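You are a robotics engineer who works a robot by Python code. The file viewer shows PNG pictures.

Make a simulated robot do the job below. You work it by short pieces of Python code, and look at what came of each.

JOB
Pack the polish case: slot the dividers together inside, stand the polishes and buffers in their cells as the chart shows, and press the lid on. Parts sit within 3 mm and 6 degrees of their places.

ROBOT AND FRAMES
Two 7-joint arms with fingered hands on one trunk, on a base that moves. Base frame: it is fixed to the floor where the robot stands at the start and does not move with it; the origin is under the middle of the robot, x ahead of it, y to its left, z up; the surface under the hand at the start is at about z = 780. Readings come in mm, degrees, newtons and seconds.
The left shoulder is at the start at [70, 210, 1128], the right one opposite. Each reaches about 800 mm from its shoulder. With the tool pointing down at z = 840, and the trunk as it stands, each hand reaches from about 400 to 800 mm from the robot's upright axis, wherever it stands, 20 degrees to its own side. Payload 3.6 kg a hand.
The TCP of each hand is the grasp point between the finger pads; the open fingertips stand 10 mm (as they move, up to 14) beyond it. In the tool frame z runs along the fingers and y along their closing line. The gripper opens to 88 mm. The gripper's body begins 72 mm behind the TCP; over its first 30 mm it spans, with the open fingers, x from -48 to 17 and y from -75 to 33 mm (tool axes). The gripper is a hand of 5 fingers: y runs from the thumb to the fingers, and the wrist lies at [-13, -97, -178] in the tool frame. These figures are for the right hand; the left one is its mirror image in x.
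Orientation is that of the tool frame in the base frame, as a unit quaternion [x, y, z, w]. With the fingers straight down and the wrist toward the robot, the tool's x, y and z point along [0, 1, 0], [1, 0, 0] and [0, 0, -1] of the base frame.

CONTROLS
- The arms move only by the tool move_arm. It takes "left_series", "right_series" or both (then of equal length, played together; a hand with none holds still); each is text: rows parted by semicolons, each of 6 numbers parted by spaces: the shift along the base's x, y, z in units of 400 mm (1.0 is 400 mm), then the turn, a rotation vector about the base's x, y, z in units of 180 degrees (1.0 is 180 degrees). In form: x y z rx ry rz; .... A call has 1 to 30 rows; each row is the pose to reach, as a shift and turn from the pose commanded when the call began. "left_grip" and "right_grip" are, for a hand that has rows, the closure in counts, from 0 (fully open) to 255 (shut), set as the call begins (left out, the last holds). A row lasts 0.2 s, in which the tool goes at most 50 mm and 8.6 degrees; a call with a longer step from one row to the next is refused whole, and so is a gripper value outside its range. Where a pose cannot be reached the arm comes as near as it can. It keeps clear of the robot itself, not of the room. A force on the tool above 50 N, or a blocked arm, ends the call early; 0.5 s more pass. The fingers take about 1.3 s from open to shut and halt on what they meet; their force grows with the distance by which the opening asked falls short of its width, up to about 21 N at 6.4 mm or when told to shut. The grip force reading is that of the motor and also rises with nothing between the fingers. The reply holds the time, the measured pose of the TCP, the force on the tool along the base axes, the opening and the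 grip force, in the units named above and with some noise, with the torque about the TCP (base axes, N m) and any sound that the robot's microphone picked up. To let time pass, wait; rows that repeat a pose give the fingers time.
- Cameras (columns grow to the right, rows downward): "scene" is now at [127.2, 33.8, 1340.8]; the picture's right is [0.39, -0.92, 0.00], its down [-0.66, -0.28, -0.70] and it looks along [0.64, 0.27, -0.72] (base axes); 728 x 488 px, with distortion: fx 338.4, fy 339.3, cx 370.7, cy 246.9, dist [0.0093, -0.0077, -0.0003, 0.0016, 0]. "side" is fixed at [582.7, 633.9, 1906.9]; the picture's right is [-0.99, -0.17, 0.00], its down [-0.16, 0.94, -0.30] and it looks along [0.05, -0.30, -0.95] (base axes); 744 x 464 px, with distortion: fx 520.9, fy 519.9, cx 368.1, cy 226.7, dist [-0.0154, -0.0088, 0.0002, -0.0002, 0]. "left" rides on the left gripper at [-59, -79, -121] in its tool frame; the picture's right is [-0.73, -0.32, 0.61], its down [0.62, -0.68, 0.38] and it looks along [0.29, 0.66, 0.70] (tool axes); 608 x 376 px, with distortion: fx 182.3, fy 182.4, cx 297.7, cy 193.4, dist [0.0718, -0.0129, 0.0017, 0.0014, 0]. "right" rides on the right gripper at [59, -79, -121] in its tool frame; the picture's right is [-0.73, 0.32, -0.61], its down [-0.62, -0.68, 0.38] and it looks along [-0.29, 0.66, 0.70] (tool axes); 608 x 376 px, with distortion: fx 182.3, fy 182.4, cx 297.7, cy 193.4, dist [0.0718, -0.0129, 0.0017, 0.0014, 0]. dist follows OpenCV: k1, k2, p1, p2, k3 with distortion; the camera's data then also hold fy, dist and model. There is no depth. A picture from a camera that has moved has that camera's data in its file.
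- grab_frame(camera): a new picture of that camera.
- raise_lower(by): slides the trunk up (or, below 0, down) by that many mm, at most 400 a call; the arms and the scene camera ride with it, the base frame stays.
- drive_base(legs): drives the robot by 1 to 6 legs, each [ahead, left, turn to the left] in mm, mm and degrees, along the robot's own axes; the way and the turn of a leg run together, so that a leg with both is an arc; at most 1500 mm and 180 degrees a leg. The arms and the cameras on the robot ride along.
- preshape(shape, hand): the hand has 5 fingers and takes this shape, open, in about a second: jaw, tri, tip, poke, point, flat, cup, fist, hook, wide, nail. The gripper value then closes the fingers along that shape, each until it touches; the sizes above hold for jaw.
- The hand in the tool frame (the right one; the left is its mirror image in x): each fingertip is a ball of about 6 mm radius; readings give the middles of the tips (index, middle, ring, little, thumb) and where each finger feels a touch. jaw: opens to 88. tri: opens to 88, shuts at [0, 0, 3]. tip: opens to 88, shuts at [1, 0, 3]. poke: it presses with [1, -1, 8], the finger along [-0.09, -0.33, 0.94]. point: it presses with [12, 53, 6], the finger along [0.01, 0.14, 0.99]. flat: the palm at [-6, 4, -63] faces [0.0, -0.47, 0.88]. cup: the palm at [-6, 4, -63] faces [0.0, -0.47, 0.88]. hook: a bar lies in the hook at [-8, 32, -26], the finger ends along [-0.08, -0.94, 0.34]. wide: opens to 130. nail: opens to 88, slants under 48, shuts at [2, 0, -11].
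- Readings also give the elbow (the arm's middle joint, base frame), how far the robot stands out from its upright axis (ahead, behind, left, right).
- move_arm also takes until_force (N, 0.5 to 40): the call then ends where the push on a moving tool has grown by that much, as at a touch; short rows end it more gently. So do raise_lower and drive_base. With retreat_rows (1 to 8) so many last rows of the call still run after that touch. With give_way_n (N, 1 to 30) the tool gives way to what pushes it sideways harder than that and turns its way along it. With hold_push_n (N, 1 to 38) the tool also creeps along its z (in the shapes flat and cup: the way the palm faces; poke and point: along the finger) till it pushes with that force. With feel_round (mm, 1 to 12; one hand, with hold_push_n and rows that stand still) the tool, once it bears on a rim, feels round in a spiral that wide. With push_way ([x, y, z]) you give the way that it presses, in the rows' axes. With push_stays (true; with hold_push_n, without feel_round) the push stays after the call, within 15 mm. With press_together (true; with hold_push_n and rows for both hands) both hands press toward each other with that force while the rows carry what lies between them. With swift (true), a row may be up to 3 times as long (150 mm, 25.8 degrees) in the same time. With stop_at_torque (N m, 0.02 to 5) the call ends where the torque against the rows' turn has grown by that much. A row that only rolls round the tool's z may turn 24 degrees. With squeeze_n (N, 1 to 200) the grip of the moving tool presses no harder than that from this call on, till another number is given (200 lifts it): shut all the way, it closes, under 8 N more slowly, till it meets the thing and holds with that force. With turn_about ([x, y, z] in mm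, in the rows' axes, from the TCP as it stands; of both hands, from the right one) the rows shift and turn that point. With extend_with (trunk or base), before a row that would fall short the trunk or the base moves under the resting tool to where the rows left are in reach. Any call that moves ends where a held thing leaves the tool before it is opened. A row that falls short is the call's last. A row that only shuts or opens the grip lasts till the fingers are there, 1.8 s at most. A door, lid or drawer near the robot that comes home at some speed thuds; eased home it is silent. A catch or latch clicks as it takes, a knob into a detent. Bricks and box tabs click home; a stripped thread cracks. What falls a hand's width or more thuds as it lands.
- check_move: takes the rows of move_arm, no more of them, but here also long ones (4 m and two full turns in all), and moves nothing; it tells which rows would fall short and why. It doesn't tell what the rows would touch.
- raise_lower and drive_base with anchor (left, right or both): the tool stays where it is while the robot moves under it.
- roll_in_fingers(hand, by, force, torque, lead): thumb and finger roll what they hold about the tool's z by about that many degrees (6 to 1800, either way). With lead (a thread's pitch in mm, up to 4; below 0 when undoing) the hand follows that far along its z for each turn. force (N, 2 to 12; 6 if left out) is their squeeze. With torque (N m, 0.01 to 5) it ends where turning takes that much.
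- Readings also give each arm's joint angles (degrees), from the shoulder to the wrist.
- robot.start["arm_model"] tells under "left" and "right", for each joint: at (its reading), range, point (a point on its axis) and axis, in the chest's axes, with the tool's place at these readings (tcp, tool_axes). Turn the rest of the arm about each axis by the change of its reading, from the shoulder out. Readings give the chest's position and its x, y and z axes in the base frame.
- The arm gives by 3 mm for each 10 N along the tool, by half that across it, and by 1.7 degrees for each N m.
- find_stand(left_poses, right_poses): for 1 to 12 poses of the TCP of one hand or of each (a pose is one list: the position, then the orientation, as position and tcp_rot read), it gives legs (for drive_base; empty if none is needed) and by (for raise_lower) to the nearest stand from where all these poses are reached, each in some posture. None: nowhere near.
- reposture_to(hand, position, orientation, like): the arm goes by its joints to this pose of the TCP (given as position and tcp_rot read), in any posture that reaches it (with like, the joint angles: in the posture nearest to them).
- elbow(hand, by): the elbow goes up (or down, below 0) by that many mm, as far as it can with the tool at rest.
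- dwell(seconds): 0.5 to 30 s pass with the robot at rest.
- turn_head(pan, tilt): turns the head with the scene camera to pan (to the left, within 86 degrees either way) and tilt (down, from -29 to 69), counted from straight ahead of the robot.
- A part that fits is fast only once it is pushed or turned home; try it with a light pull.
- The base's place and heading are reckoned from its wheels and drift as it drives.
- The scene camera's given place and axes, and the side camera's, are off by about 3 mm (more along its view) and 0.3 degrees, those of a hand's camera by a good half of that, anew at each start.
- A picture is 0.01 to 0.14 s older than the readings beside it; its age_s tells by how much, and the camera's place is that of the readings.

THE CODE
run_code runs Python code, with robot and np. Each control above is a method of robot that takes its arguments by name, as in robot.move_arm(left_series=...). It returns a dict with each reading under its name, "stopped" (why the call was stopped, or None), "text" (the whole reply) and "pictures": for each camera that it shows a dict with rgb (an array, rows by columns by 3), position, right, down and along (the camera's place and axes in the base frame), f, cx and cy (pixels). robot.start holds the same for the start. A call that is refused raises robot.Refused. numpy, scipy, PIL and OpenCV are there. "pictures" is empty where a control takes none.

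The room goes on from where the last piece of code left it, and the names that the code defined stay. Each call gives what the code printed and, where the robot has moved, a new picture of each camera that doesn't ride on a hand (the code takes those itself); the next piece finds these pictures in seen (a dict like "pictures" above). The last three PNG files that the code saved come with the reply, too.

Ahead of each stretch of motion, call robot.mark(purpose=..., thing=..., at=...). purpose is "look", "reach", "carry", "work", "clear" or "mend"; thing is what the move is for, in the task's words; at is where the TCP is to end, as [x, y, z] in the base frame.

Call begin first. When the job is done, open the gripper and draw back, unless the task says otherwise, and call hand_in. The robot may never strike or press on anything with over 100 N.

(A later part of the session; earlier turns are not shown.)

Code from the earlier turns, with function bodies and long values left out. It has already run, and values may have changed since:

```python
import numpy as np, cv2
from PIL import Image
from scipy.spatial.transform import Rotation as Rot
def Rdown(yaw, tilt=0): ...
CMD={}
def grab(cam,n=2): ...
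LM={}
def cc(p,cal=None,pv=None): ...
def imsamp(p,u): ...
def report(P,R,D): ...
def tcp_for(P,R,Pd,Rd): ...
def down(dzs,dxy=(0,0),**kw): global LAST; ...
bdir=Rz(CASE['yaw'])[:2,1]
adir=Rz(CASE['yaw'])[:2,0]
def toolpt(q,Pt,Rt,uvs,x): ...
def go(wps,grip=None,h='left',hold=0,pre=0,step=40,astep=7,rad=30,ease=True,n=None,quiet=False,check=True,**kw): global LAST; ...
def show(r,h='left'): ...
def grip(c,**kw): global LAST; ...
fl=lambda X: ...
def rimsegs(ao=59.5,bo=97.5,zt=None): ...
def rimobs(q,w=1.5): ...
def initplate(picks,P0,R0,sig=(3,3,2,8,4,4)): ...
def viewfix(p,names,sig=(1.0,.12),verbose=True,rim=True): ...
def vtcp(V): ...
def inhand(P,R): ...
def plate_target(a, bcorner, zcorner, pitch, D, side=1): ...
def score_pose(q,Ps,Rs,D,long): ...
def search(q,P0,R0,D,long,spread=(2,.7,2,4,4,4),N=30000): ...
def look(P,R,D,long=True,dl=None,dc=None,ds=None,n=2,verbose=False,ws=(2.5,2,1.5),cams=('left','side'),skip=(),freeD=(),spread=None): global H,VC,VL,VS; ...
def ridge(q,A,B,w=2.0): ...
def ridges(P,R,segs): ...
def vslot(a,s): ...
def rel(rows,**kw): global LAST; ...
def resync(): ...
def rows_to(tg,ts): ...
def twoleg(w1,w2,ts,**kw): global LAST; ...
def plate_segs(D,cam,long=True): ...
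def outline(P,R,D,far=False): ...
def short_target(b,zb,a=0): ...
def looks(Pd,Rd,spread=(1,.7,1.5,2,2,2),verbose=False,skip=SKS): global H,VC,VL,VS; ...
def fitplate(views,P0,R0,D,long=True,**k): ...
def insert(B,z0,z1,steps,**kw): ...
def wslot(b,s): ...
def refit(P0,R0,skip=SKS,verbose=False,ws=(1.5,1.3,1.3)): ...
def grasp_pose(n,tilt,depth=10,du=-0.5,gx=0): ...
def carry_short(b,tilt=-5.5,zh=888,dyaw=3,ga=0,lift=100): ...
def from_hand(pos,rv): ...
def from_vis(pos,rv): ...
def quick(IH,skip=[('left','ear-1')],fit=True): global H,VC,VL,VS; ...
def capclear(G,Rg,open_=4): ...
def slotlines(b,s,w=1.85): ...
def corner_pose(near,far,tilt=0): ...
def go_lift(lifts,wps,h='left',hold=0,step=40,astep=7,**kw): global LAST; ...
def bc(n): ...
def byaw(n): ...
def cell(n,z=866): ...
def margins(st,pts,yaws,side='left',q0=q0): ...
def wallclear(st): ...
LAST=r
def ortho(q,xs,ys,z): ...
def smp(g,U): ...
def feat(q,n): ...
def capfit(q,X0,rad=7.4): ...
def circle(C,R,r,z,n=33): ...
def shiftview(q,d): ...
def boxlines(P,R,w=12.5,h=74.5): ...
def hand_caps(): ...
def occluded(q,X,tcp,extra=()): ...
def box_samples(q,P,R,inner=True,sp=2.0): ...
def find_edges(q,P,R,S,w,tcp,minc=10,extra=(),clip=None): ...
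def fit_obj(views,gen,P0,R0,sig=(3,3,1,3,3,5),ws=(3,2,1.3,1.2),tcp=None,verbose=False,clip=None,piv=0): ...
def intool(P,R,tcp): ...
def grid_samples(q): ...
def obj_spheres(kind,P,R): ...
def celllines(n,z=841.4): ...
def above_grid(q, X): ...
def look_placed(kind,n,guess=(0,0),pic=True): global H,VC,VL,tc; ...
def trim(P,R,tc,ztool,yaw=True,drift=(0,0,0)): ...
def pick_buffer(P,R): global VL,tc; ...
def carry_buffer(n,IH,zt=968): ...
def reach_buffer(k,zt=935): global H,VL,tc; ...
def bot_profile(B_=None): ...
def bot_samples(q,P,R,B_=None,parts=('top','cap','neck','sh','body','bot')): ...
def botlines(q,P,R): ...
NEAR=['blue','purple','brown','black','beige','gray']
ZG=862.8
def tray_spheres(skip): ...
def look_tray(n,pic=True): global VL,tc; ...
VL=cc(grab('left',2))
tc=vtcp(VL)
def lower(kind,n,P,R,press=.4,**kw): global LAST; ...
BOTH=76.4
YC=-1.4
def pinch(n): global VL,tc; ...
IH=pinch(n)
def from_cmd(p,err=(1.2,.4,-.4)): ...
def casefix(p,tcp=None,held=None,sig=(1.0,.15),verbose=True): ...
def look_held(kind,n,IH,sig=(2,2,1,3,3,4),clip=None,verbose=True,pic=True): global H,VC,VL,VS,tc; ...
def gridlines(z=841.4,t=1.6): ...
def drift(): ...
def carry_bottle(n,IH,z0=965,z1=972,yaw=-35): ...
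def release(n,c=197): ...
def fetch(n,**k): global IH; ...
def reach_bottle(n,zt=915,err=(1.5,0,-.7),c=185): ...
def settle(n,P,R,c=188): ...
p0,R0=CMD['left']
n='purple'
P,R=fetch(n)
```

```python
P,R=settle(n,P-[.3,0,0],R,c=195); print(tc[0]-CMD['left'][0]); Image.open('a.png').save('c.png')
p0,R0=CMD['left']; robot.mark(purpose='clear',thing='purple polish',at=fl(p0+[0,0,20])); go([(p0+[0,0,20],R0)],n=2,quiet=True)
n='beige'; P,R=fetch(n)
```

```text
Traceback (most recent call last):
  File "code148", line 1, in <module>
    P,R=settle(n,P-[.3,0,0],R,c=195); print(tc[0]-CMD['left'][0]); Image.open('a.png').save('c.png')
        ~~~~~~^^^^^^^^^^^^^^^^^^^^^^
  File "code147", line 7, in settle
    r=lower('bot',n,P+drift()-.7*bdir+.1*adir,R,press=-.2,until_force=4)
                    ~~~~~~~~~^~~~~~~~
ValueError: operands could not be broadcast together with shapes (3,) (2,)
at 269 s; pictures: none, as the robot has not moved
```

```python
A3=np.r_[adir,0]; B3=np.r_[bdir,0]
def settle(n,P,R,c=188):
    r=lower('bot',n,P+drift()-.7*B3+.1*A3,R,press=-.2,until_force=4)
    assert CMD['left'][0][2]<873,'stopped high'
    out=release(n,c); print('tcp-cmd',tc[0]-CMD['left'][0]); Image.open('a.png').resize((780,630)).save('c.png'); return out
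P,R=settle(n,P-[.3,0,0],R,c=195)
p0,R0=CMD['left']; robot.mark(purpose='clear',thing='purple polish',at=fl(p0+[0,0,20])); go([(p0+[0,0,20],R0)],n=2,quiet=True)
n='beige'; P,R=fetch(n)
```

```text
t 271.2 stop None | pos [692.8 476.  869.6] err [ 0.65  1.02 -0.27] rerr [-0.11  0.21  0.03] | F [0.5, 0.0, 0.8] T [0.05, 0.02, 0.01] w 10.5 g 6.5 | q [65.0, 76.1, -89.7, 92.1, 97.0, -29.7, -22.3]
    left_touch [[0.3, 8.5, 3.2], None, None, None, [0.6, -7.1, 1.9]]
t 272.8 stop None | pos [692.6 475.8 869.7] err [ 0.45  0.82 -0.17] rerr [-0.11  0.21  0.03] | F [-0.02, -0.14, -0.03] T [-0.01, 0.01, 0.01] w 19.3 g 0.2 | q [65.0, 76.1, -89.7, 92.1, 96.9, -29.7, -22.2]
    tips [[-0.2, 16.2, 3.6], [7.0, -2.3, -43.4], [21.2, -4.6, -48.4], [30.5, -7.5, -54.0], [-1.0, -17.4, 1.7]]
left rim 78 grid 61 pv [-0.85 -1.23  1.49 -0.03  0.06 -0.18] from prior [-0.58 -0.12  0.43 -0.13 -0.04 -0.27] mad 0.11
   left top:5/0.00 sh:8/0.19 cap:20/0.01 neck:3/0.72
purple top [ -0.72   1.14 873.72] yaw 0.0
tcp-cmd [ 0.71 -0.47  0.08]
t 277.7 stop None | pos [519.9  97.4 861.4] err [ 0.87  1.35 -2.1 ] rerr [ 0.36 -0.02  0.27] | F [0.0, -0.5, 0.2] T [0.0, 0.02, 0.0] w 26.3 g 0.1 | q [59.8, 37.1, -94.1, 124.6, 33.0, -57.0, 43.3]
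   left top:6/-0.15 sh:11/0.20 bot:31/0.01 cap:18/-0.11 body:36/-0.11
beige in tool [ 0.39 -0.25 -5.24] [-0.24 -0.14  0.15] | true tcp-cmd [ 0.59  0.83 -1.45]
t 279.3 stop None | pos [519.3  98.7 861.2] err [ 0.27  2.65 -2.3 ] rerr [ 0.36 -0.02  0.38] | F [0.0, 0.02, 0.08] T [0.01, 0.01, -0.02] w 14.0 g 7.0 | q [59.9, 37.1, -94.0, 124.6, 33.1, -57.0, 43.2]
    left_touch [[-1.0, 7.7, 2.0], None, None, None, [-1.2, -6.9, 2.0]]
    tips [[-0.9, 11.6, 3.2], [7.2, -2.7, -44.5], [20.9, -6.5, -50.5], [30.0, -7.2, -55.1], [0.0, -11.5, 1.5]]
pinched (array([-1.02,  1.15, -4.83]), array([ 1.12, -0.2 , -0.  ]))
t 284.6 stop None | pos [676.3 552.2 917.4] err [-0.68  2.09 -1.53] rerr [0.31 0.3  0.13] | F [0.14, -0.21, -0.48] T [0.0, -0.05, 0.01] w 13.0 g 7.3 | q [61.0, 84.1, -79.5, 87.8, 112.7, -38.9, -40.7]
    left_touch [[0.7, 9.3, 3.7], None, None, None, [-1.3, -5.8, 2.1]]
[[-0.9, 11.6, 3.2], [-1.2, -11.1, 1.7]] [[0.7, 9.3, 3.7], [-1.3, -5.8, 2.1]]
left rim 112 grid 107 pv [-0.46 -0.92  1.33 -0.03  0.1  -0.04] from prior [ 0.28 -0.76 -0.87  0.29  0.08 -0.05] mad 0.1
   left top:5/-0.01 sh:16/-0.09 bot:29/0.01 cap:16/0.04 body:30/-0.14 neck:12/-0.01
top [  0.32  -0.52 922.63] bottom [ -0.98   0.11 846.25] | in tool [-0.74  1.53 -5.07] [ 2.1  -0.61 -0.01] | tcp-cmd [ 1.32  0.17 -1.39]
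at 285 s; pictures: scene, side, c.png, a.png, b.png
```

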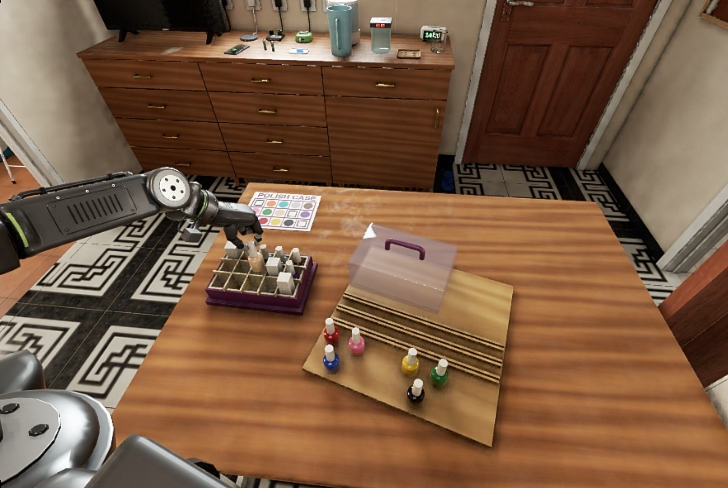

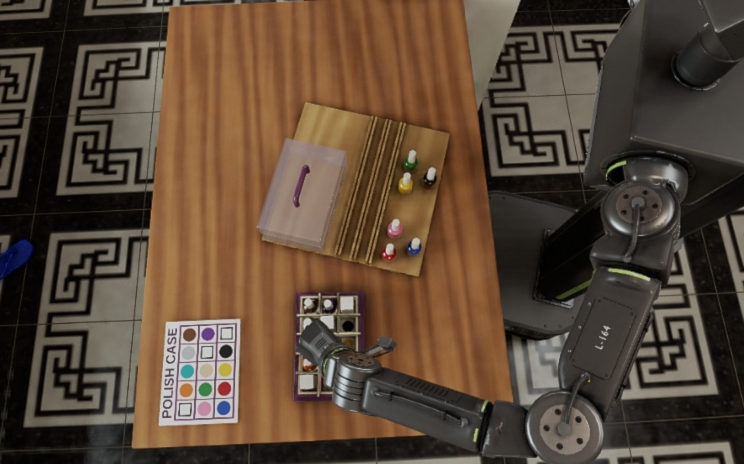

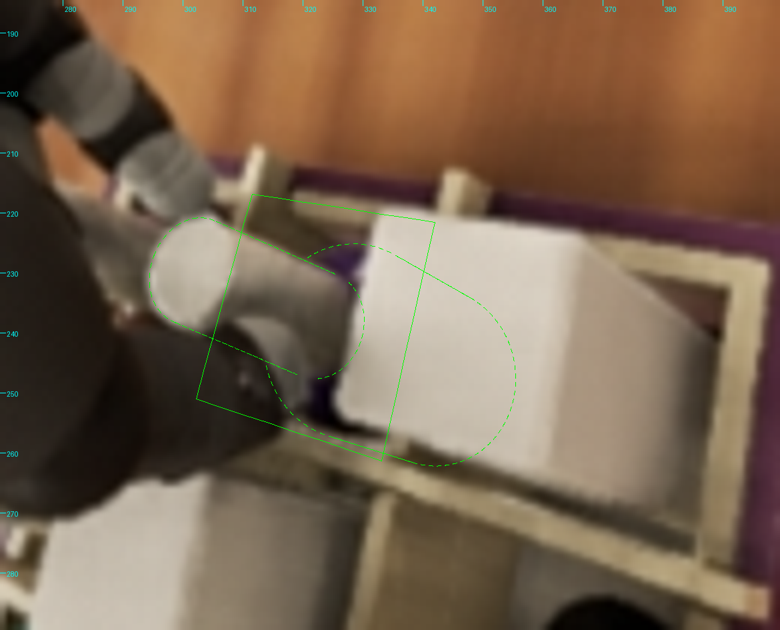

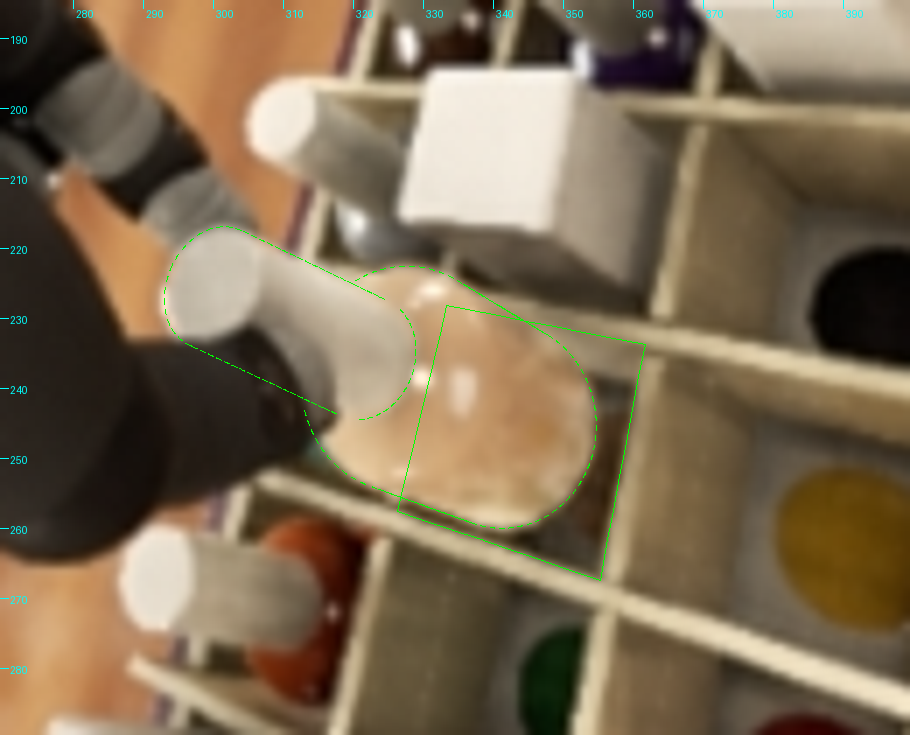

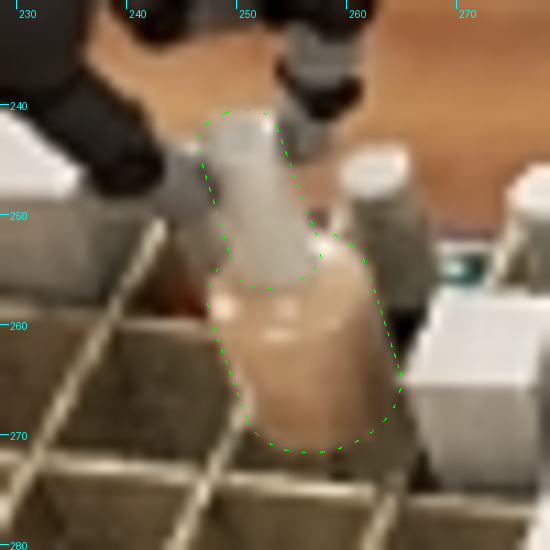

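```python
def settle(n,P,R,c=187):
    r=lower('bot',n,P+drift()-.3*B3-.3*A3,R,press=-.2,until_force=4)
    assert CMD['left'][0][2]<873,'stopped high'
    out=release(n,c); print('tcp-cmd',tc[0]-CMD['left'][0],LAST['left_elbow']); Image.open('a.png').resize((780,630)).save('c.png'); return out
reach_bottle.__defaults__=(915,(1.2,.3,-.8),187); YC=-1.0
P,R=settle(n,P,R)
n='green'; P,R=fetch(n)
```

```text
t 287.3 stop None | pos [677.2 552.6 868.8] err [ 0.35  1.3  -0.67] rerr [0.47 0.1  0.19] | F [-1.0, -0.2, 0.1] T [-0.04, -0.04, 0.01] w 10.8 g 7.1 | q [55.0, 80.9, -80.7, 83.7, 118.4, -31.9, -48.6]
    left_touch [[0.8, 7.7, 3.2], None, None, None, [0.3, -7.0, 2.5]]
t 288.9 stop None | pos [676.9 552.6 869. ] err [ 0.05  1.3  -0.47] rerr [0.56 0.16 0.35] | F [-0.16, -0.06, -0.15] T [-0.03, 0.0, 0.02] w 22.4 g 0.1 | q [55.0, 81.0, -80.7, 83.8, 118.3, -31.9, -48.5]
    tips [[0.3, 17.6, 4.5], [6.1, -3.0, -40.5], [20.5, -5.5, -47.0], [29.8, -6.4, -51.9], [-0.2, -19.2, 3.2]]
left rim 103 grid 90 pv [-0.99 -1.5   0.8  -0.14 -0.09 -0.03] from prior [-0.57 -1.33  0.2   0.32 -0.02 -0.02] mad 0.1
   left top:8/-0.06 sh:10/0.44 cap:19/-0.11 body:12/-0.09 neck:9/0.10
beige top [  0.73  -0.97 873.78] yaw 0.01
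tcp-cmd [ 0.66 -0.3  -0.16] [333.0, 627.7, 1173.6]
t 293.1 stop None | pos [571.1 119.2 863.9] err [0.32 1.78 0.3 ] rerr [ 0.25 -0.02  0.56] | F [-0.4, -0.1, 0.3] T [0.03, -0.01, -0.01] w 21.3 g 0.0 | q [55.2, 38.9, -85.9, 119.8, 32.0, -60.1, 45.8]
   left top:5/-0.18 sh:12/0.18 bot:12/-0.05 cap:20/-0.09 body:24/0.04 neck:13/0.08
green in tool [ 0.07 -0.71 -4.61] [-0.23 -0.37  0.47] | true tcp-cmd [ 0.97  0.51 -0.92]
t 294.5 stop None | pos [571.1 119.4 863.8] err [0.32 1.98 0.2 ] rerr [ 0.25 -0.02  0.56] | F [0.12, -0.09, 0.06] T [-0.01, -0.03, -0.02] w 8.6 g 6.7 | q [55.2, 38.9, -85.9, 119.8, 32.0, -60.1, 45.8]
    left_touch [[-0.7, 8.0, 3.8], None, None, None, [0.1, -7.3, 3.1]]
    tips [[-1.4, 12.2, 4.4], [7.4, -2.3, -44.9], [21.1, -5.8, -50.9], [30.0, -7.4, -56.4], [0.1, -11.3, 2.5]]
pinched (array([-0.66,  0.36, -4.49]), array([ 1.39, -0.11,  0.  ]))
t 299.8 stop None | pos [670.4 588.2 918.2] err [-0.21  1.61 -1.09] rerr [0.31 0.3  0.28] | F [0.19, -0.14, -0.29] T [0.01, 0.0, 0.01] w 6.8 g 7.0 | q [54.0, 85.3, -72.5, 82.3, 119.6, -42.0, -50.1]
    left_touch [[0.4, 8.2, 4.0], None, None, None, [-0.4, -6.3, 2.9]]
[[-0.3, 11.6, 4.0], [0.1, -11.3, 2.5]] [[0.4, 8.2, 4.0], [-0.4, -6.3, 2.9]]
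left rim 113 grid 100 pv [-0.41 -1.49  0.14  0.01  0.14 -0.05] from prior [-0.09 -0.51 -0.22  0.17  0.13 -0.04] mad 0.1
   left top:4/0.02 sh:14/-0.06 bot:28/-0.01 cap:18/0.09 body:27/-0.10 neck:14/0.11
top [ -0.86  -0.41 923.03] bottom [ -0.81  -0.15 846.63] | in tool [-0.74  0.13 -4.59] [1.22 0.05 0.  ] | tcp-cmd [ 0.83  0.17 -0.85]
at 300 s; pictures: scene, side, c.png, a.png, b.png
```

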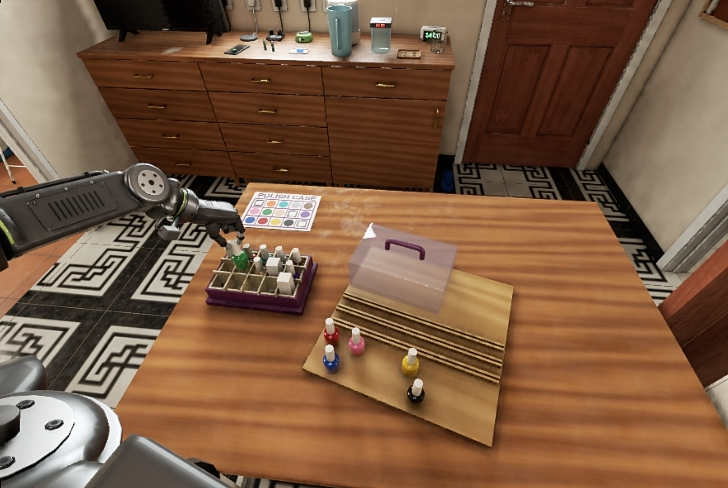

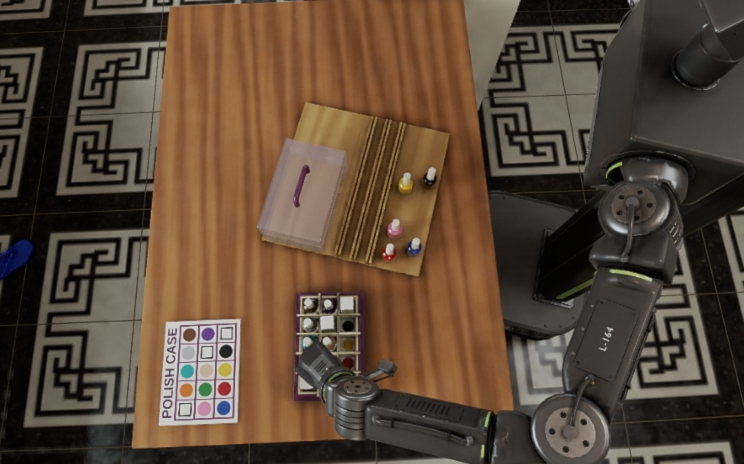

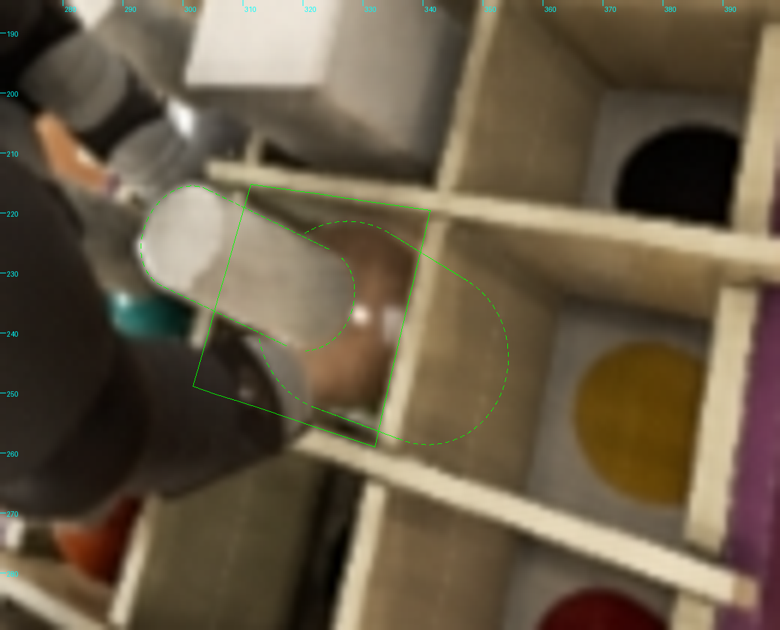

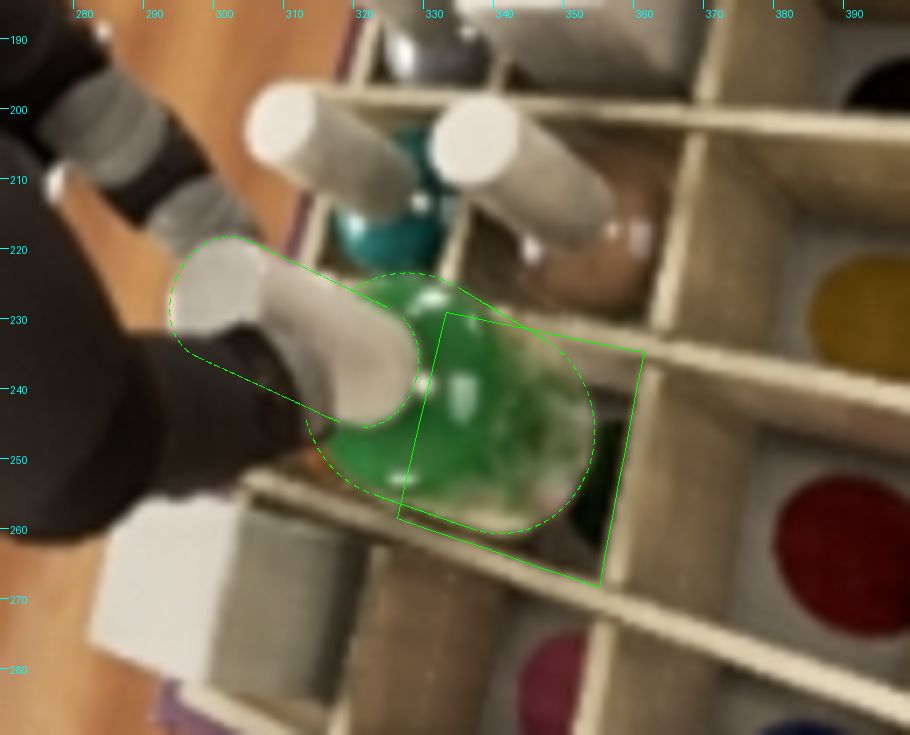

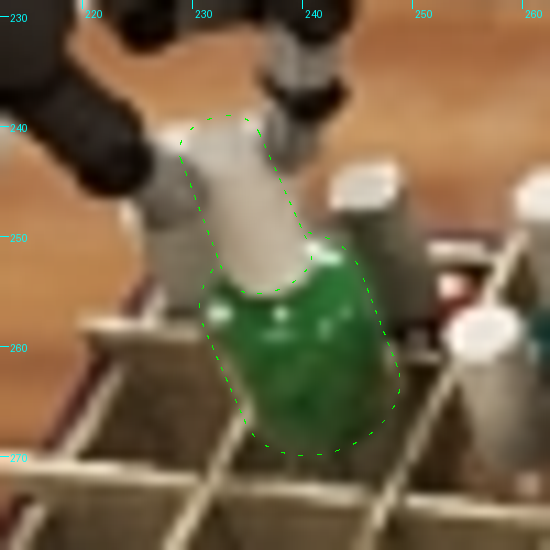

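```python
def drift(): return .6*(np.array([.8,-.4,-.2])-(tc[0]-CMD['left'][0]))
def settle(n,P,R,c=187):
    r=lower('bot',n,P+drift()-.3*B3,R,press=-.1,until_force=4)
    assert CMD['left'][0][2]<873,'stopped high'
    out=release(n,c); print('tcp-cmd',tc[0]-CMD['left'][0],LAST['left_elbow']); Image.open('a.png').resize((780,630)).save('c.png'); return out
def pinch(n):
    global VL,tc
    r=grip(255,squeeze_n=7)
    assert 4<r['left_gripper_width']<17 and r['left_touch'][0] is not None and r['left_touch'][4] is not None
    VL=cc(grab('left',2)); tc=vtcp(VL)
    P,R=fit_obj([VL],bot_samples,tc[0]+tc[1]@[0,-.5,-4.5],tc[1],sig=(3,3,.5,2,2,.1),tcp=tc); ih=intool(P,R,tc); print('pinched',ih)
    return (ih[0],np.array([ih[1][0]*.3+1.3,ih[1][1],0]))
P,R=settle(n,P,R)
n='pink'; P,R=fetch(n)
```

```text
t 302.5 stop None | pos [671.4 590.4 869.2] err [ 0.05  2.63 -0.5 ] rerr [0.41 0.24 0.28] | F [-0.4, 0.3, 0.8] T [-0.03, 0.0, 0.01] w 6.8 g 6.6 | q [48.8, 81.0, -73.4, 76.9, 124.4, -37.3, -57.3]
    left_touch [[-0.1, 8.0, 4.4], None, None, None, [-0.3, -5.5, 2.4]]
t 304.2 stop None | pos [671.3 590.4 869.1] err [-0.05  2.63 -0.6 ] rerr [0.51 0.3  0.28] | F [-0.12, 0.09, 0.25] T [0.02, -0.04, 0.02] w 20.8 g 0.0 | q [48.8, 81.0, -73.4, 76.9, 124.4, -37.3, -57.3]
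    tips [[-0.2, 17.7, 4.1], [7.5, -3.5, -39.9], [20.5, -5.7, -46.6], [30.8, -6.9, -52.0], [-0.1, -19.5, 2.9]]
left rim 129 grid 85 pv [-1.17 -0.54  0.73 -0.03  0.17  0.03] from prior [ 0.1  -1.15 -0.06  0.41  0.05 -0.02] mad 0.1
   left top:7/-0.25 sh:9/0.63 cap:20/-0.03 body:5/0.42 neck:11/-0.11
green top [  0.41   0.67 873.78] yaw -0.0
tcp-cmd [ 1.2   0.07 -0.53] [329.0, 630.4, 1168.4]
t 307.8 stop None | pos [583.8 283.4 862.6] err [ 1.2   1.65 -1.  ] rerr [0.47 0.06 0.2 ] | F [-0.5, -0.2, 1.0] T [0.01, 0.0, -0.01] w 20.8 g 0.1 | q [47.1, 67.7, -76.6, 123.7, 48.2, -42.1, 22.0]
   left top:5/-0.10 sh:11/0.11 bot:22/0.26 cap:19/-0.02 body:36/-0.12 neck:12/-0.05
pink in tool [ 0.73 -1.28 -4.26] [-0.42 -0.43  0.13] | true tcp-cmd [ 0.85 -0.36 -0.58]
t 309.2 stop None | pos [583.7 283.5 862.6] err [ 1.1   1.75 -1.  ] rerr [0.47 0.06 0.2 ] | F [0.18, 0.41, 0.29] T [0.0, 0.0, 0.0] w 7.8 g 6.2 | q [47.1, 67.7, -76.6, 123.7, 48.2, -42.1, 22.0]
    left_touch [[0.3, 7.1, 4.1], None, None, None, [-0.3, -8.1, 3.2]]
    tips [[0.6, 10.1, 3.5], [7.5, -3.3, -44.3], [21.1, -6.4, -49.9], [31.0, -5.5, -56.3], [0.2, -12.2, 3.4]]
pinched (array([ 0.15, -0.63, -4.65]), array([ 0.77, -0.35, -0.  ]))
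t 313.3 stop None | pos [664.8 626.5 918.4] err [ 0.57  3.43 -0.77] rerr [0.36 0.45 0.03] | F [0.18, 0.0, -0.82] T [-0.02, 0.0, 0.0] w 6.0 g 7.1 | q [48.9, 85.2, -67.2, 75.2, 125.2, -46.0, -58.8]
    left_touch [[0.1, 7.1, 4.0], None, None, None, [0.1, -8.1, 2.9]]
[[0.6, 10.1, 3.5], [0.2, -12.2, 3.4]] [[0.1, 7.1, 4.0], [0.1, -8.1, 2.9]]
left rim 97 grid 97 pv [-1.11 -0.65  0.78 -0.11  0.14 -0.08] from prior [ 0.19  0.05 -0.37  0.3   0.2  -0.12] mad 0.1
   left top:4/-0.04 sh:13/0.10 bot:28/0.00 cap:16/0.35 body:29/-0.08 neck:13/0.01
top [ -0.31   0.17 922.67] bottom [ -0.42   0.02 846.27] | in tool [-0.11 -0.51 -4.62] [ 0.96 -0.32 -0.  ] | tcp-cmd [ 0.98  0.87 -1.1 ]
at 313 s; pictures: scene, side, c.png, a.png, b.png
```

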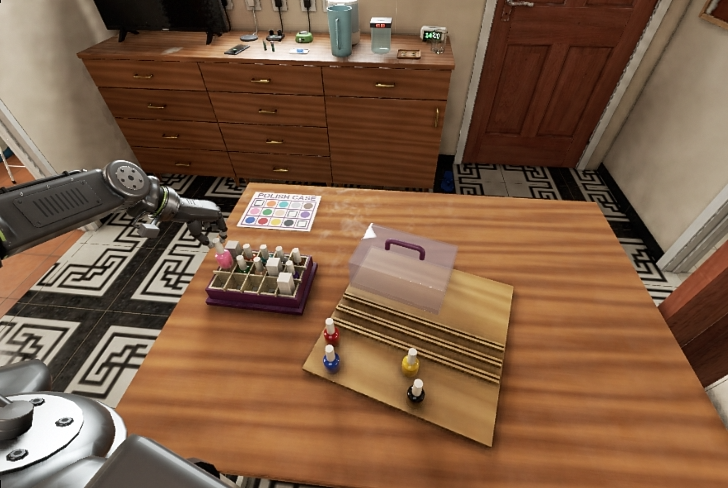

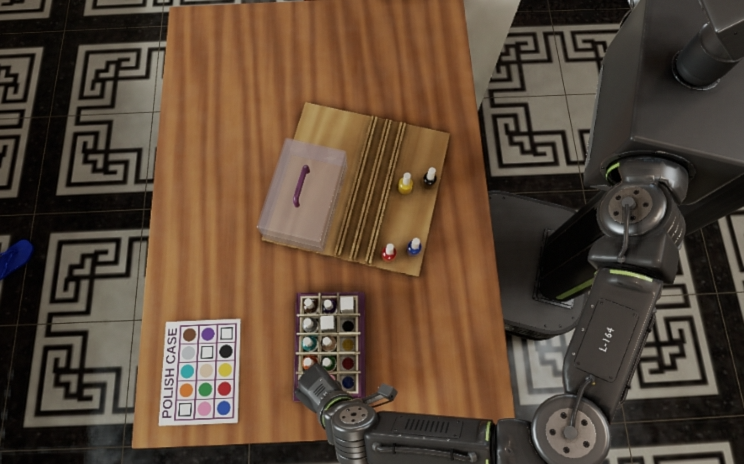

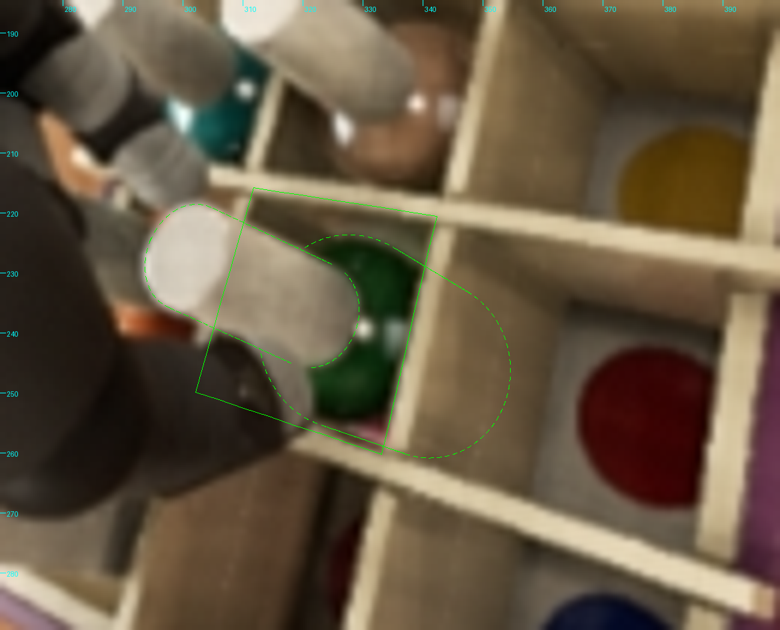

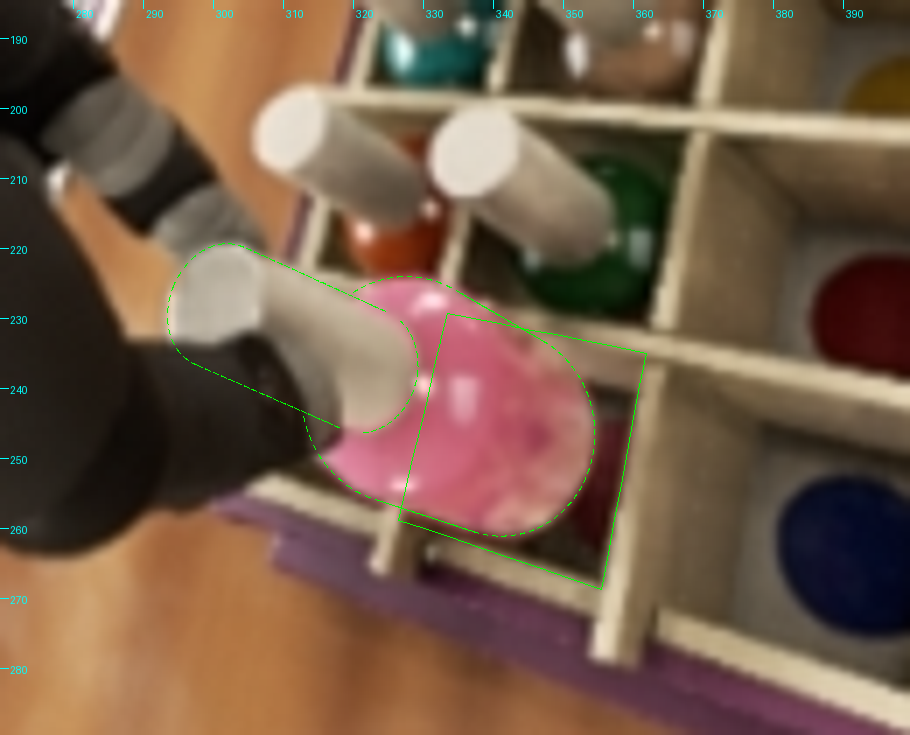

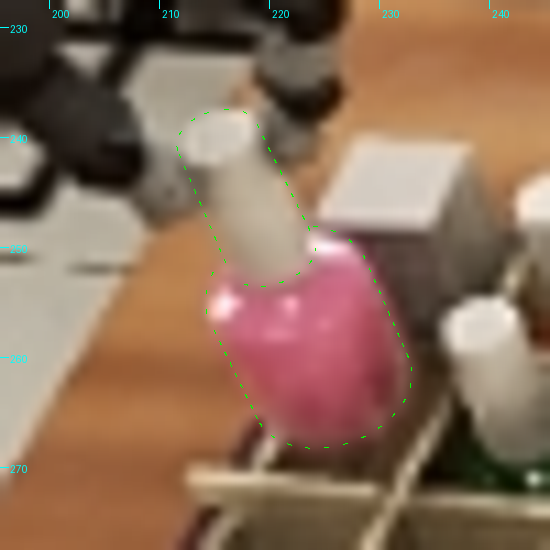

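```python
P,R=settle(n,P,R)
n='black'; P,R=fetch(n)
```

```text
t 315.9 stop None | pos [665.3 625.  869.4] err [ 0.67  0.98 -0.39] rerr [0.45 0.11 0.19] | F [0.4, 0.7, -0.9] T [0.04, 0.0, 0.01] w 8.1 g 6.9 | q [46.6, 80.9, -71.8, 69.8, 131.6, -40.9, -67.1]
    left_touch [[0.2, 7.0, 3.8], None, None, None, [0.0, -7.9, 3.2]]
t 317.7 stop None | pos [665.3 624.9 869.5] err [ 0.67  0.88 -0.29] rerr [0.45 0.11 0.19] | F [0.03, -0.04, -0.08] T [0.01, 0.01, -0.01] w 23.5 g 0.1 | q [46.6, 80.8, -71.8, 69.8, 131.5, -40.8, -67.0]
    tips [[-0.3, 18.3, 3.6], [6.3, -2.4, -40.8], [20.9, -6.0, -46.8], [29.6, -6.3, -53.2], [-0.1, -19.1, 2.6]]
left rim 97 grid 92 pv [-1.15  0.2   2.22 -0.03  0.17 -0.08] from prior [-0.13 -0.59 -0.04  0.32 -0.02 -0.13] mad 0.1
   left top:6/-0.09 sh:10/0.20 cap:20/-0.05 body:3/0.30 neck:12/-0.01
pink top [ -1.09   1.05 873.72] yaw 0.01
tcp-cmd [ 1.11  0.24 -0.39] [329.1, 632.0, 1170.0]
t 322.2 stop None | pos [522.5 151.5 863.3] err [-0.59  0.66 -0.3 ] rerr [ 0.31 -0.27  0.02] | F [-0.4, 0.2, 0.0] T [0.03, -0.01, 0.02] w 23.5 g 0.0 | q [49.2, 48.0, -82.0, 129.1, 36.8, -56.1, 30.4]
   left top:5/-0.30 sh:12/0.54 bot:17/-0.05 cap:20/-0.02 body:18/0.17 neck:15/0.02
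black in tool [ 0.2  -2.06 -4.  ] [-0.04 -0.31 -0.  ] | true tcp-cmd [ 1.58 -0.7  -0.31]
t 323.4 stop None | pos [522.6 151.6 863.1] err [-0.49  0.76 -0.5 ] rerr [ 0.28 -0.16  0.13] | F [-0.01, -0.14, -0.16] T [0.02, -0.01, -0.02] w 11.3 g 6.8 | q [49.2, 48.1, -82.1, 129.0, 36.8, -56.0, 30.4]
    left_touch [[-0.4, 9.2, 2.7], None, None, None, [1.3, -6.0, 2.7]]
    tips [[0.6, 12.8, 2.9], [7.4, -3.4, -42.2], [20.4, -5.7, -49.7], [30.2, -6.8, -53.5], [0.1, -9.6, 2.3]]
pinched (array([ 0.08,  1.21, -4.29]), array([ 0.98, -0.2 , -0.  ]))
t 328.0 stop None | pos [645.3 506.8 918.4] err [-0.49  1.8  -1.08] rerr [0.42 0.09 0.03] | F [-0.07, 0.17, -0.71] T [-0.02, 0.02, 0.01] w 10.1 g 7.4 | q [49.3, 88.8, -69.3, 102.8, 100.5, -34.3, -25.2]
    left_touch [[-0.4, 8.2, 3.0], None, None, None, [0.9, -5.7, 3.2]]
[[-0.3, 11.7, 3.2], [-0.1, -10.8, 2.1]] [[-0.4, 8.2, 3.0], [0.9, -5.7, 3.2]]
left rim 75 grid 80 pv [ 0.63 -1.14  1.61 -0.19  0.17 -0.1 ] from prior [-0.23 -0.86 -0.45  0.29 -0.   -0.25] mad 0.1
   left top:3/0.04 sh:10/0.14 bot:29/-0.05 cap:18/0.00 body:32/0.19 neck:15/-0.01
top [ -0.14  -0.38 922.98] bottom [ -1.27   1.79 846.62] | in tool [ 0.75  1.09 -4.3 ] [2.91 0.25 0.01] | tcp-cmd [ 0.98 -0.32 -0.83]
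at 328 s; pictures: scene, side, c.png, a.png, b.png
```

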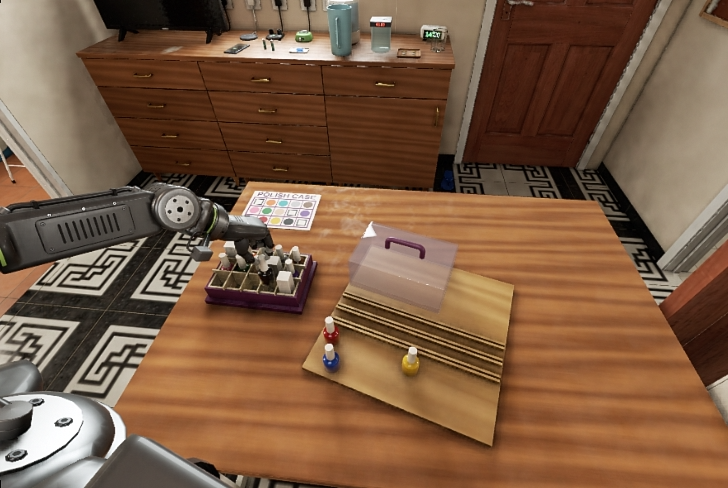

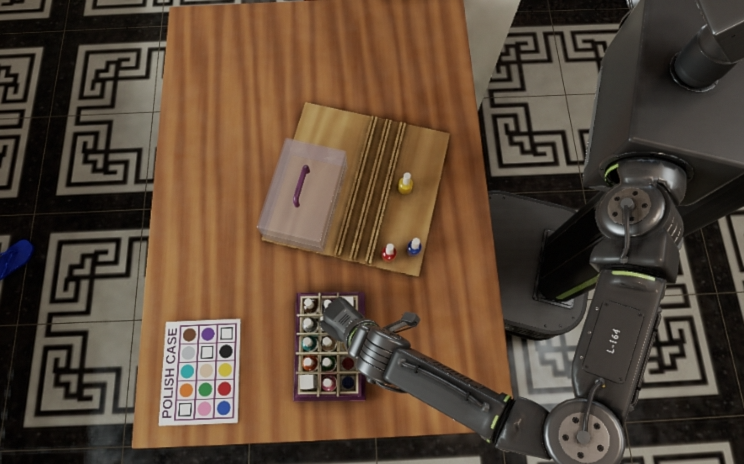

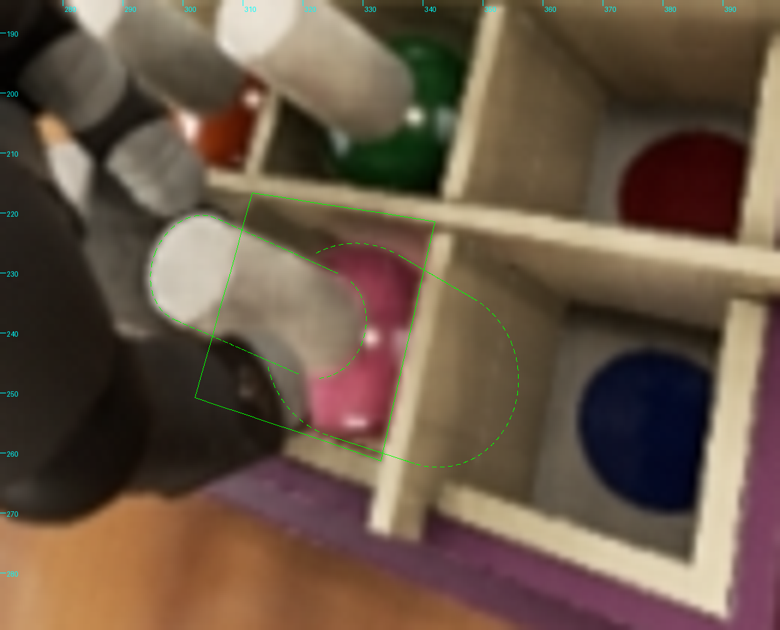

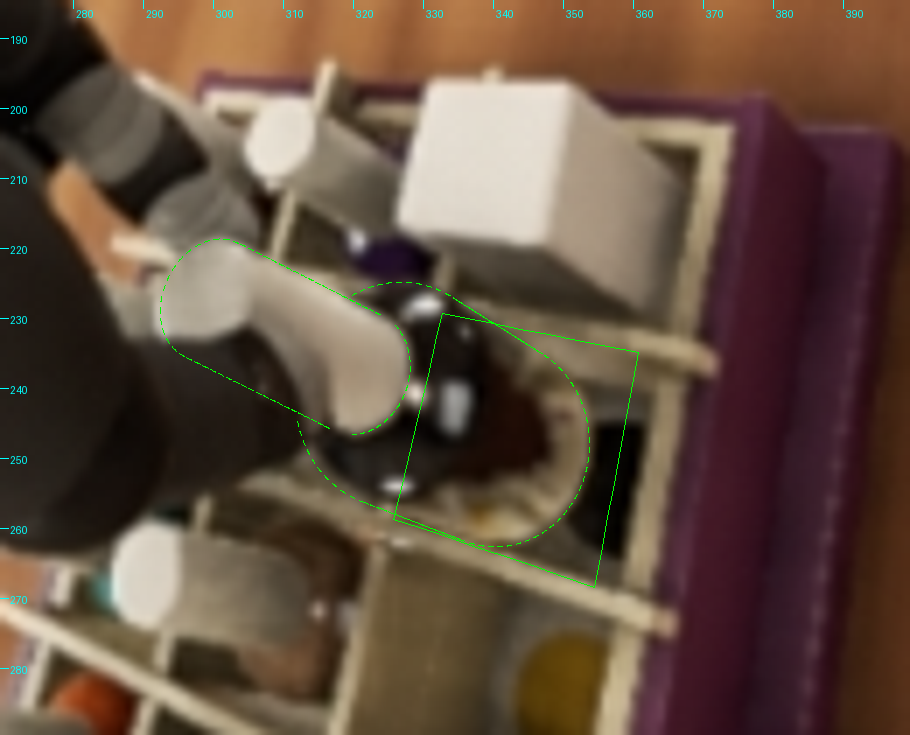

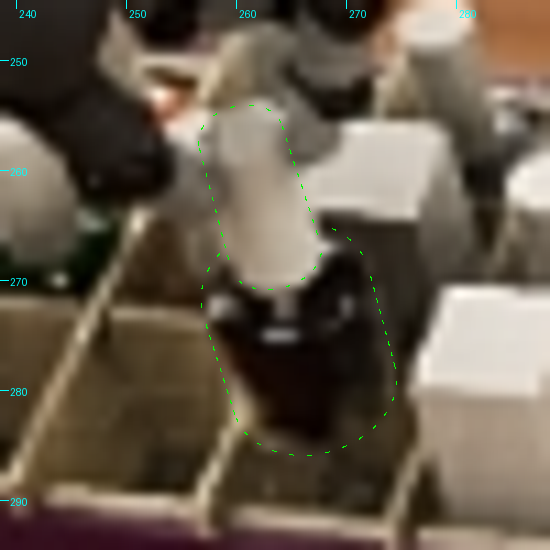

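```python
def settle(n,P,R,c=187):
    tx=intool(P,R,tc)[1][0]; R=R@Rot.from_euler('x',-.5*(tx-1.4),degrees=True).as_matrix()
    r=lower('bot',n,P+drift(),R,press=0,until_force=4)
    assert CMD['left'][0][2]<873,'stopped high'
    out=release(n,c); print('tcp-cmd',tc[0]-CMD['left'][0],LAST['left_elbow']); Image.open('a.png').resize((780,630)).save('c.png'); return out
P,R=settle(n,P,R)
n='yellow'; P,R=fetch(n)
```

```text
t 330.7 stop None | pos [645.7 507.1 869. ] err [-0.31  1.72 -0.84] rerr [0.47 0.23 0.02] | F [-0.1, -0.5, 0.5] T [0.0, 0.02, 0.0] w 10.1 g 6.7 | q [44.7, 85.0, -71.8, 97.6, 104.2, -27.7, -31.9]
    left_touch [[0.2, 8.5, 3.2], None, None, None, [1.3, -6.5, 2.8]]
t 332.3 stop None | pos [645.8 506.9 869.1] err [-0.21  1.52 -0.74] rerr [0.47 0.23 0.02] | F [-0.15, 0.1, 0.17] T [-0.01, -0.02, 0.02] w 23.4 g 0.0 | q [44.7, 85.0, -71.8, 97.7, 104.2, -27.7, -31.8]
    tips [[0.0, 17.9, 3.0], [6.7, -2.9, -40.2], [21.4, -5.7, -47.9], [29.4, -6.6, -53.3], [0.2, -18.1, 3.5]]
left rim 72 grid 60 pv [-0.31 -0.38  0.89 -0.11  0.07 -0.09] from prior [-0.13 -0.3  -0.24  0.38  0.08 -0.25] mad 0.1
   left top:6/-0.27 sh:10/0.58 cap:20/-0.02 body:3/0.69 neck:11/-0.00
black top [ -0.89   0.64 873.74] yaw 0.01
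tcp-cmd [ 0.91  0.44 -0.78] [312.0, 635.7, 1176.9]
t 336.1 stop None | pos [573.9 174.5 863.3] err [-0.95  2.09 -0.3 ] rerr [0.36 0.02 0.45] | F [-0.1, 0.3, -0.4] T [0.0, -0.01, 0.0] w 23.4 g 0.0 | q [49.9, 48.9, -79.1, 123.5, 36.0, -56.8, 37.4]
   left top:6/-0.17 sh:12/0.08 bot:16/0.34 cap:19/-0.02 body:36/-0.03 neck:12/0.03
yellow in tool [-0.11 -0.77 -4.29] [-0.23 -0.31  0.3 ] | true tcp-cmd [ 1.13  0.58 -0.59]
t 337.5 stop None | pos [573.9 174.7 863.1] err [-0.95  2.29 -0.5 ] rerr [0.36 0.02 0.45] | F [0.1, -0.06, -0.02] T [0.0, 0.03, -0.05] w 12.3 g 6.7 | q [49.9, 48.9, -79.1, 123.5, 36.0, -56.8, 37.4]
    left_touch [[-0.5, 6.1, 3.1], None, None, None, [0.0, -8.3, 2.5]]
    tips [[-0.9, 10.8, 3.6], [6.9, -3.4, -43.6], [19.7, -5.9, -52.1], [29.4, -6.9, -56.3], [0.1, -12.4, 2.2]]
pinched (array([-0.76, -0.4 , -4.66]), array([ 0.65, -0.43, -0.  ]))
t 341.9 stop None | pos [643.  542.9 919.4] err [2.16 0.43 0.25] rerr [0.31 0.04 0.29] | F [0.05, 0.08, -0.71] T [0.02, 0.0, 0.02] w 12.4 g 6.7 | q [49.7, 90.7, -70.9, 97.4, 111.3, -35.0, -37.6]
    left_touch [[-1.2, 6.9, 2.8], None, None, None, [-0.6, -8.0, 1.7]]
[[-0.9, 10.8, 3.6], [-1.8, -12.3, 1.8]] [[-1.2, 6.9, 2.8], [-0.6, -8.0, 1.7]]
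left rim 97 grid 70 pv [-1.42 -0.59  0.48 -0.03  0.03  0.07] from prior [ 0.66 -0.49 -0.35  0.2  -0.11  0.04] mad 0.1
   left top:5/-0.02 sh:16/0.10 bot:26/0.00 cap:19/-0.02 body:34/-0.10 neck:16/0.09
top [  0.73  -0.35 923.28] bottom [  0.44  -0.69 846.88] | in tool [-0.98 -0.29 -4.68] [ 1.27 -0.61 -0.  ] | tcp-cmd [ 2.1   0.38 -0.54]
at 342 s; pictures: scene, side, c.png, a.png, b.png
```

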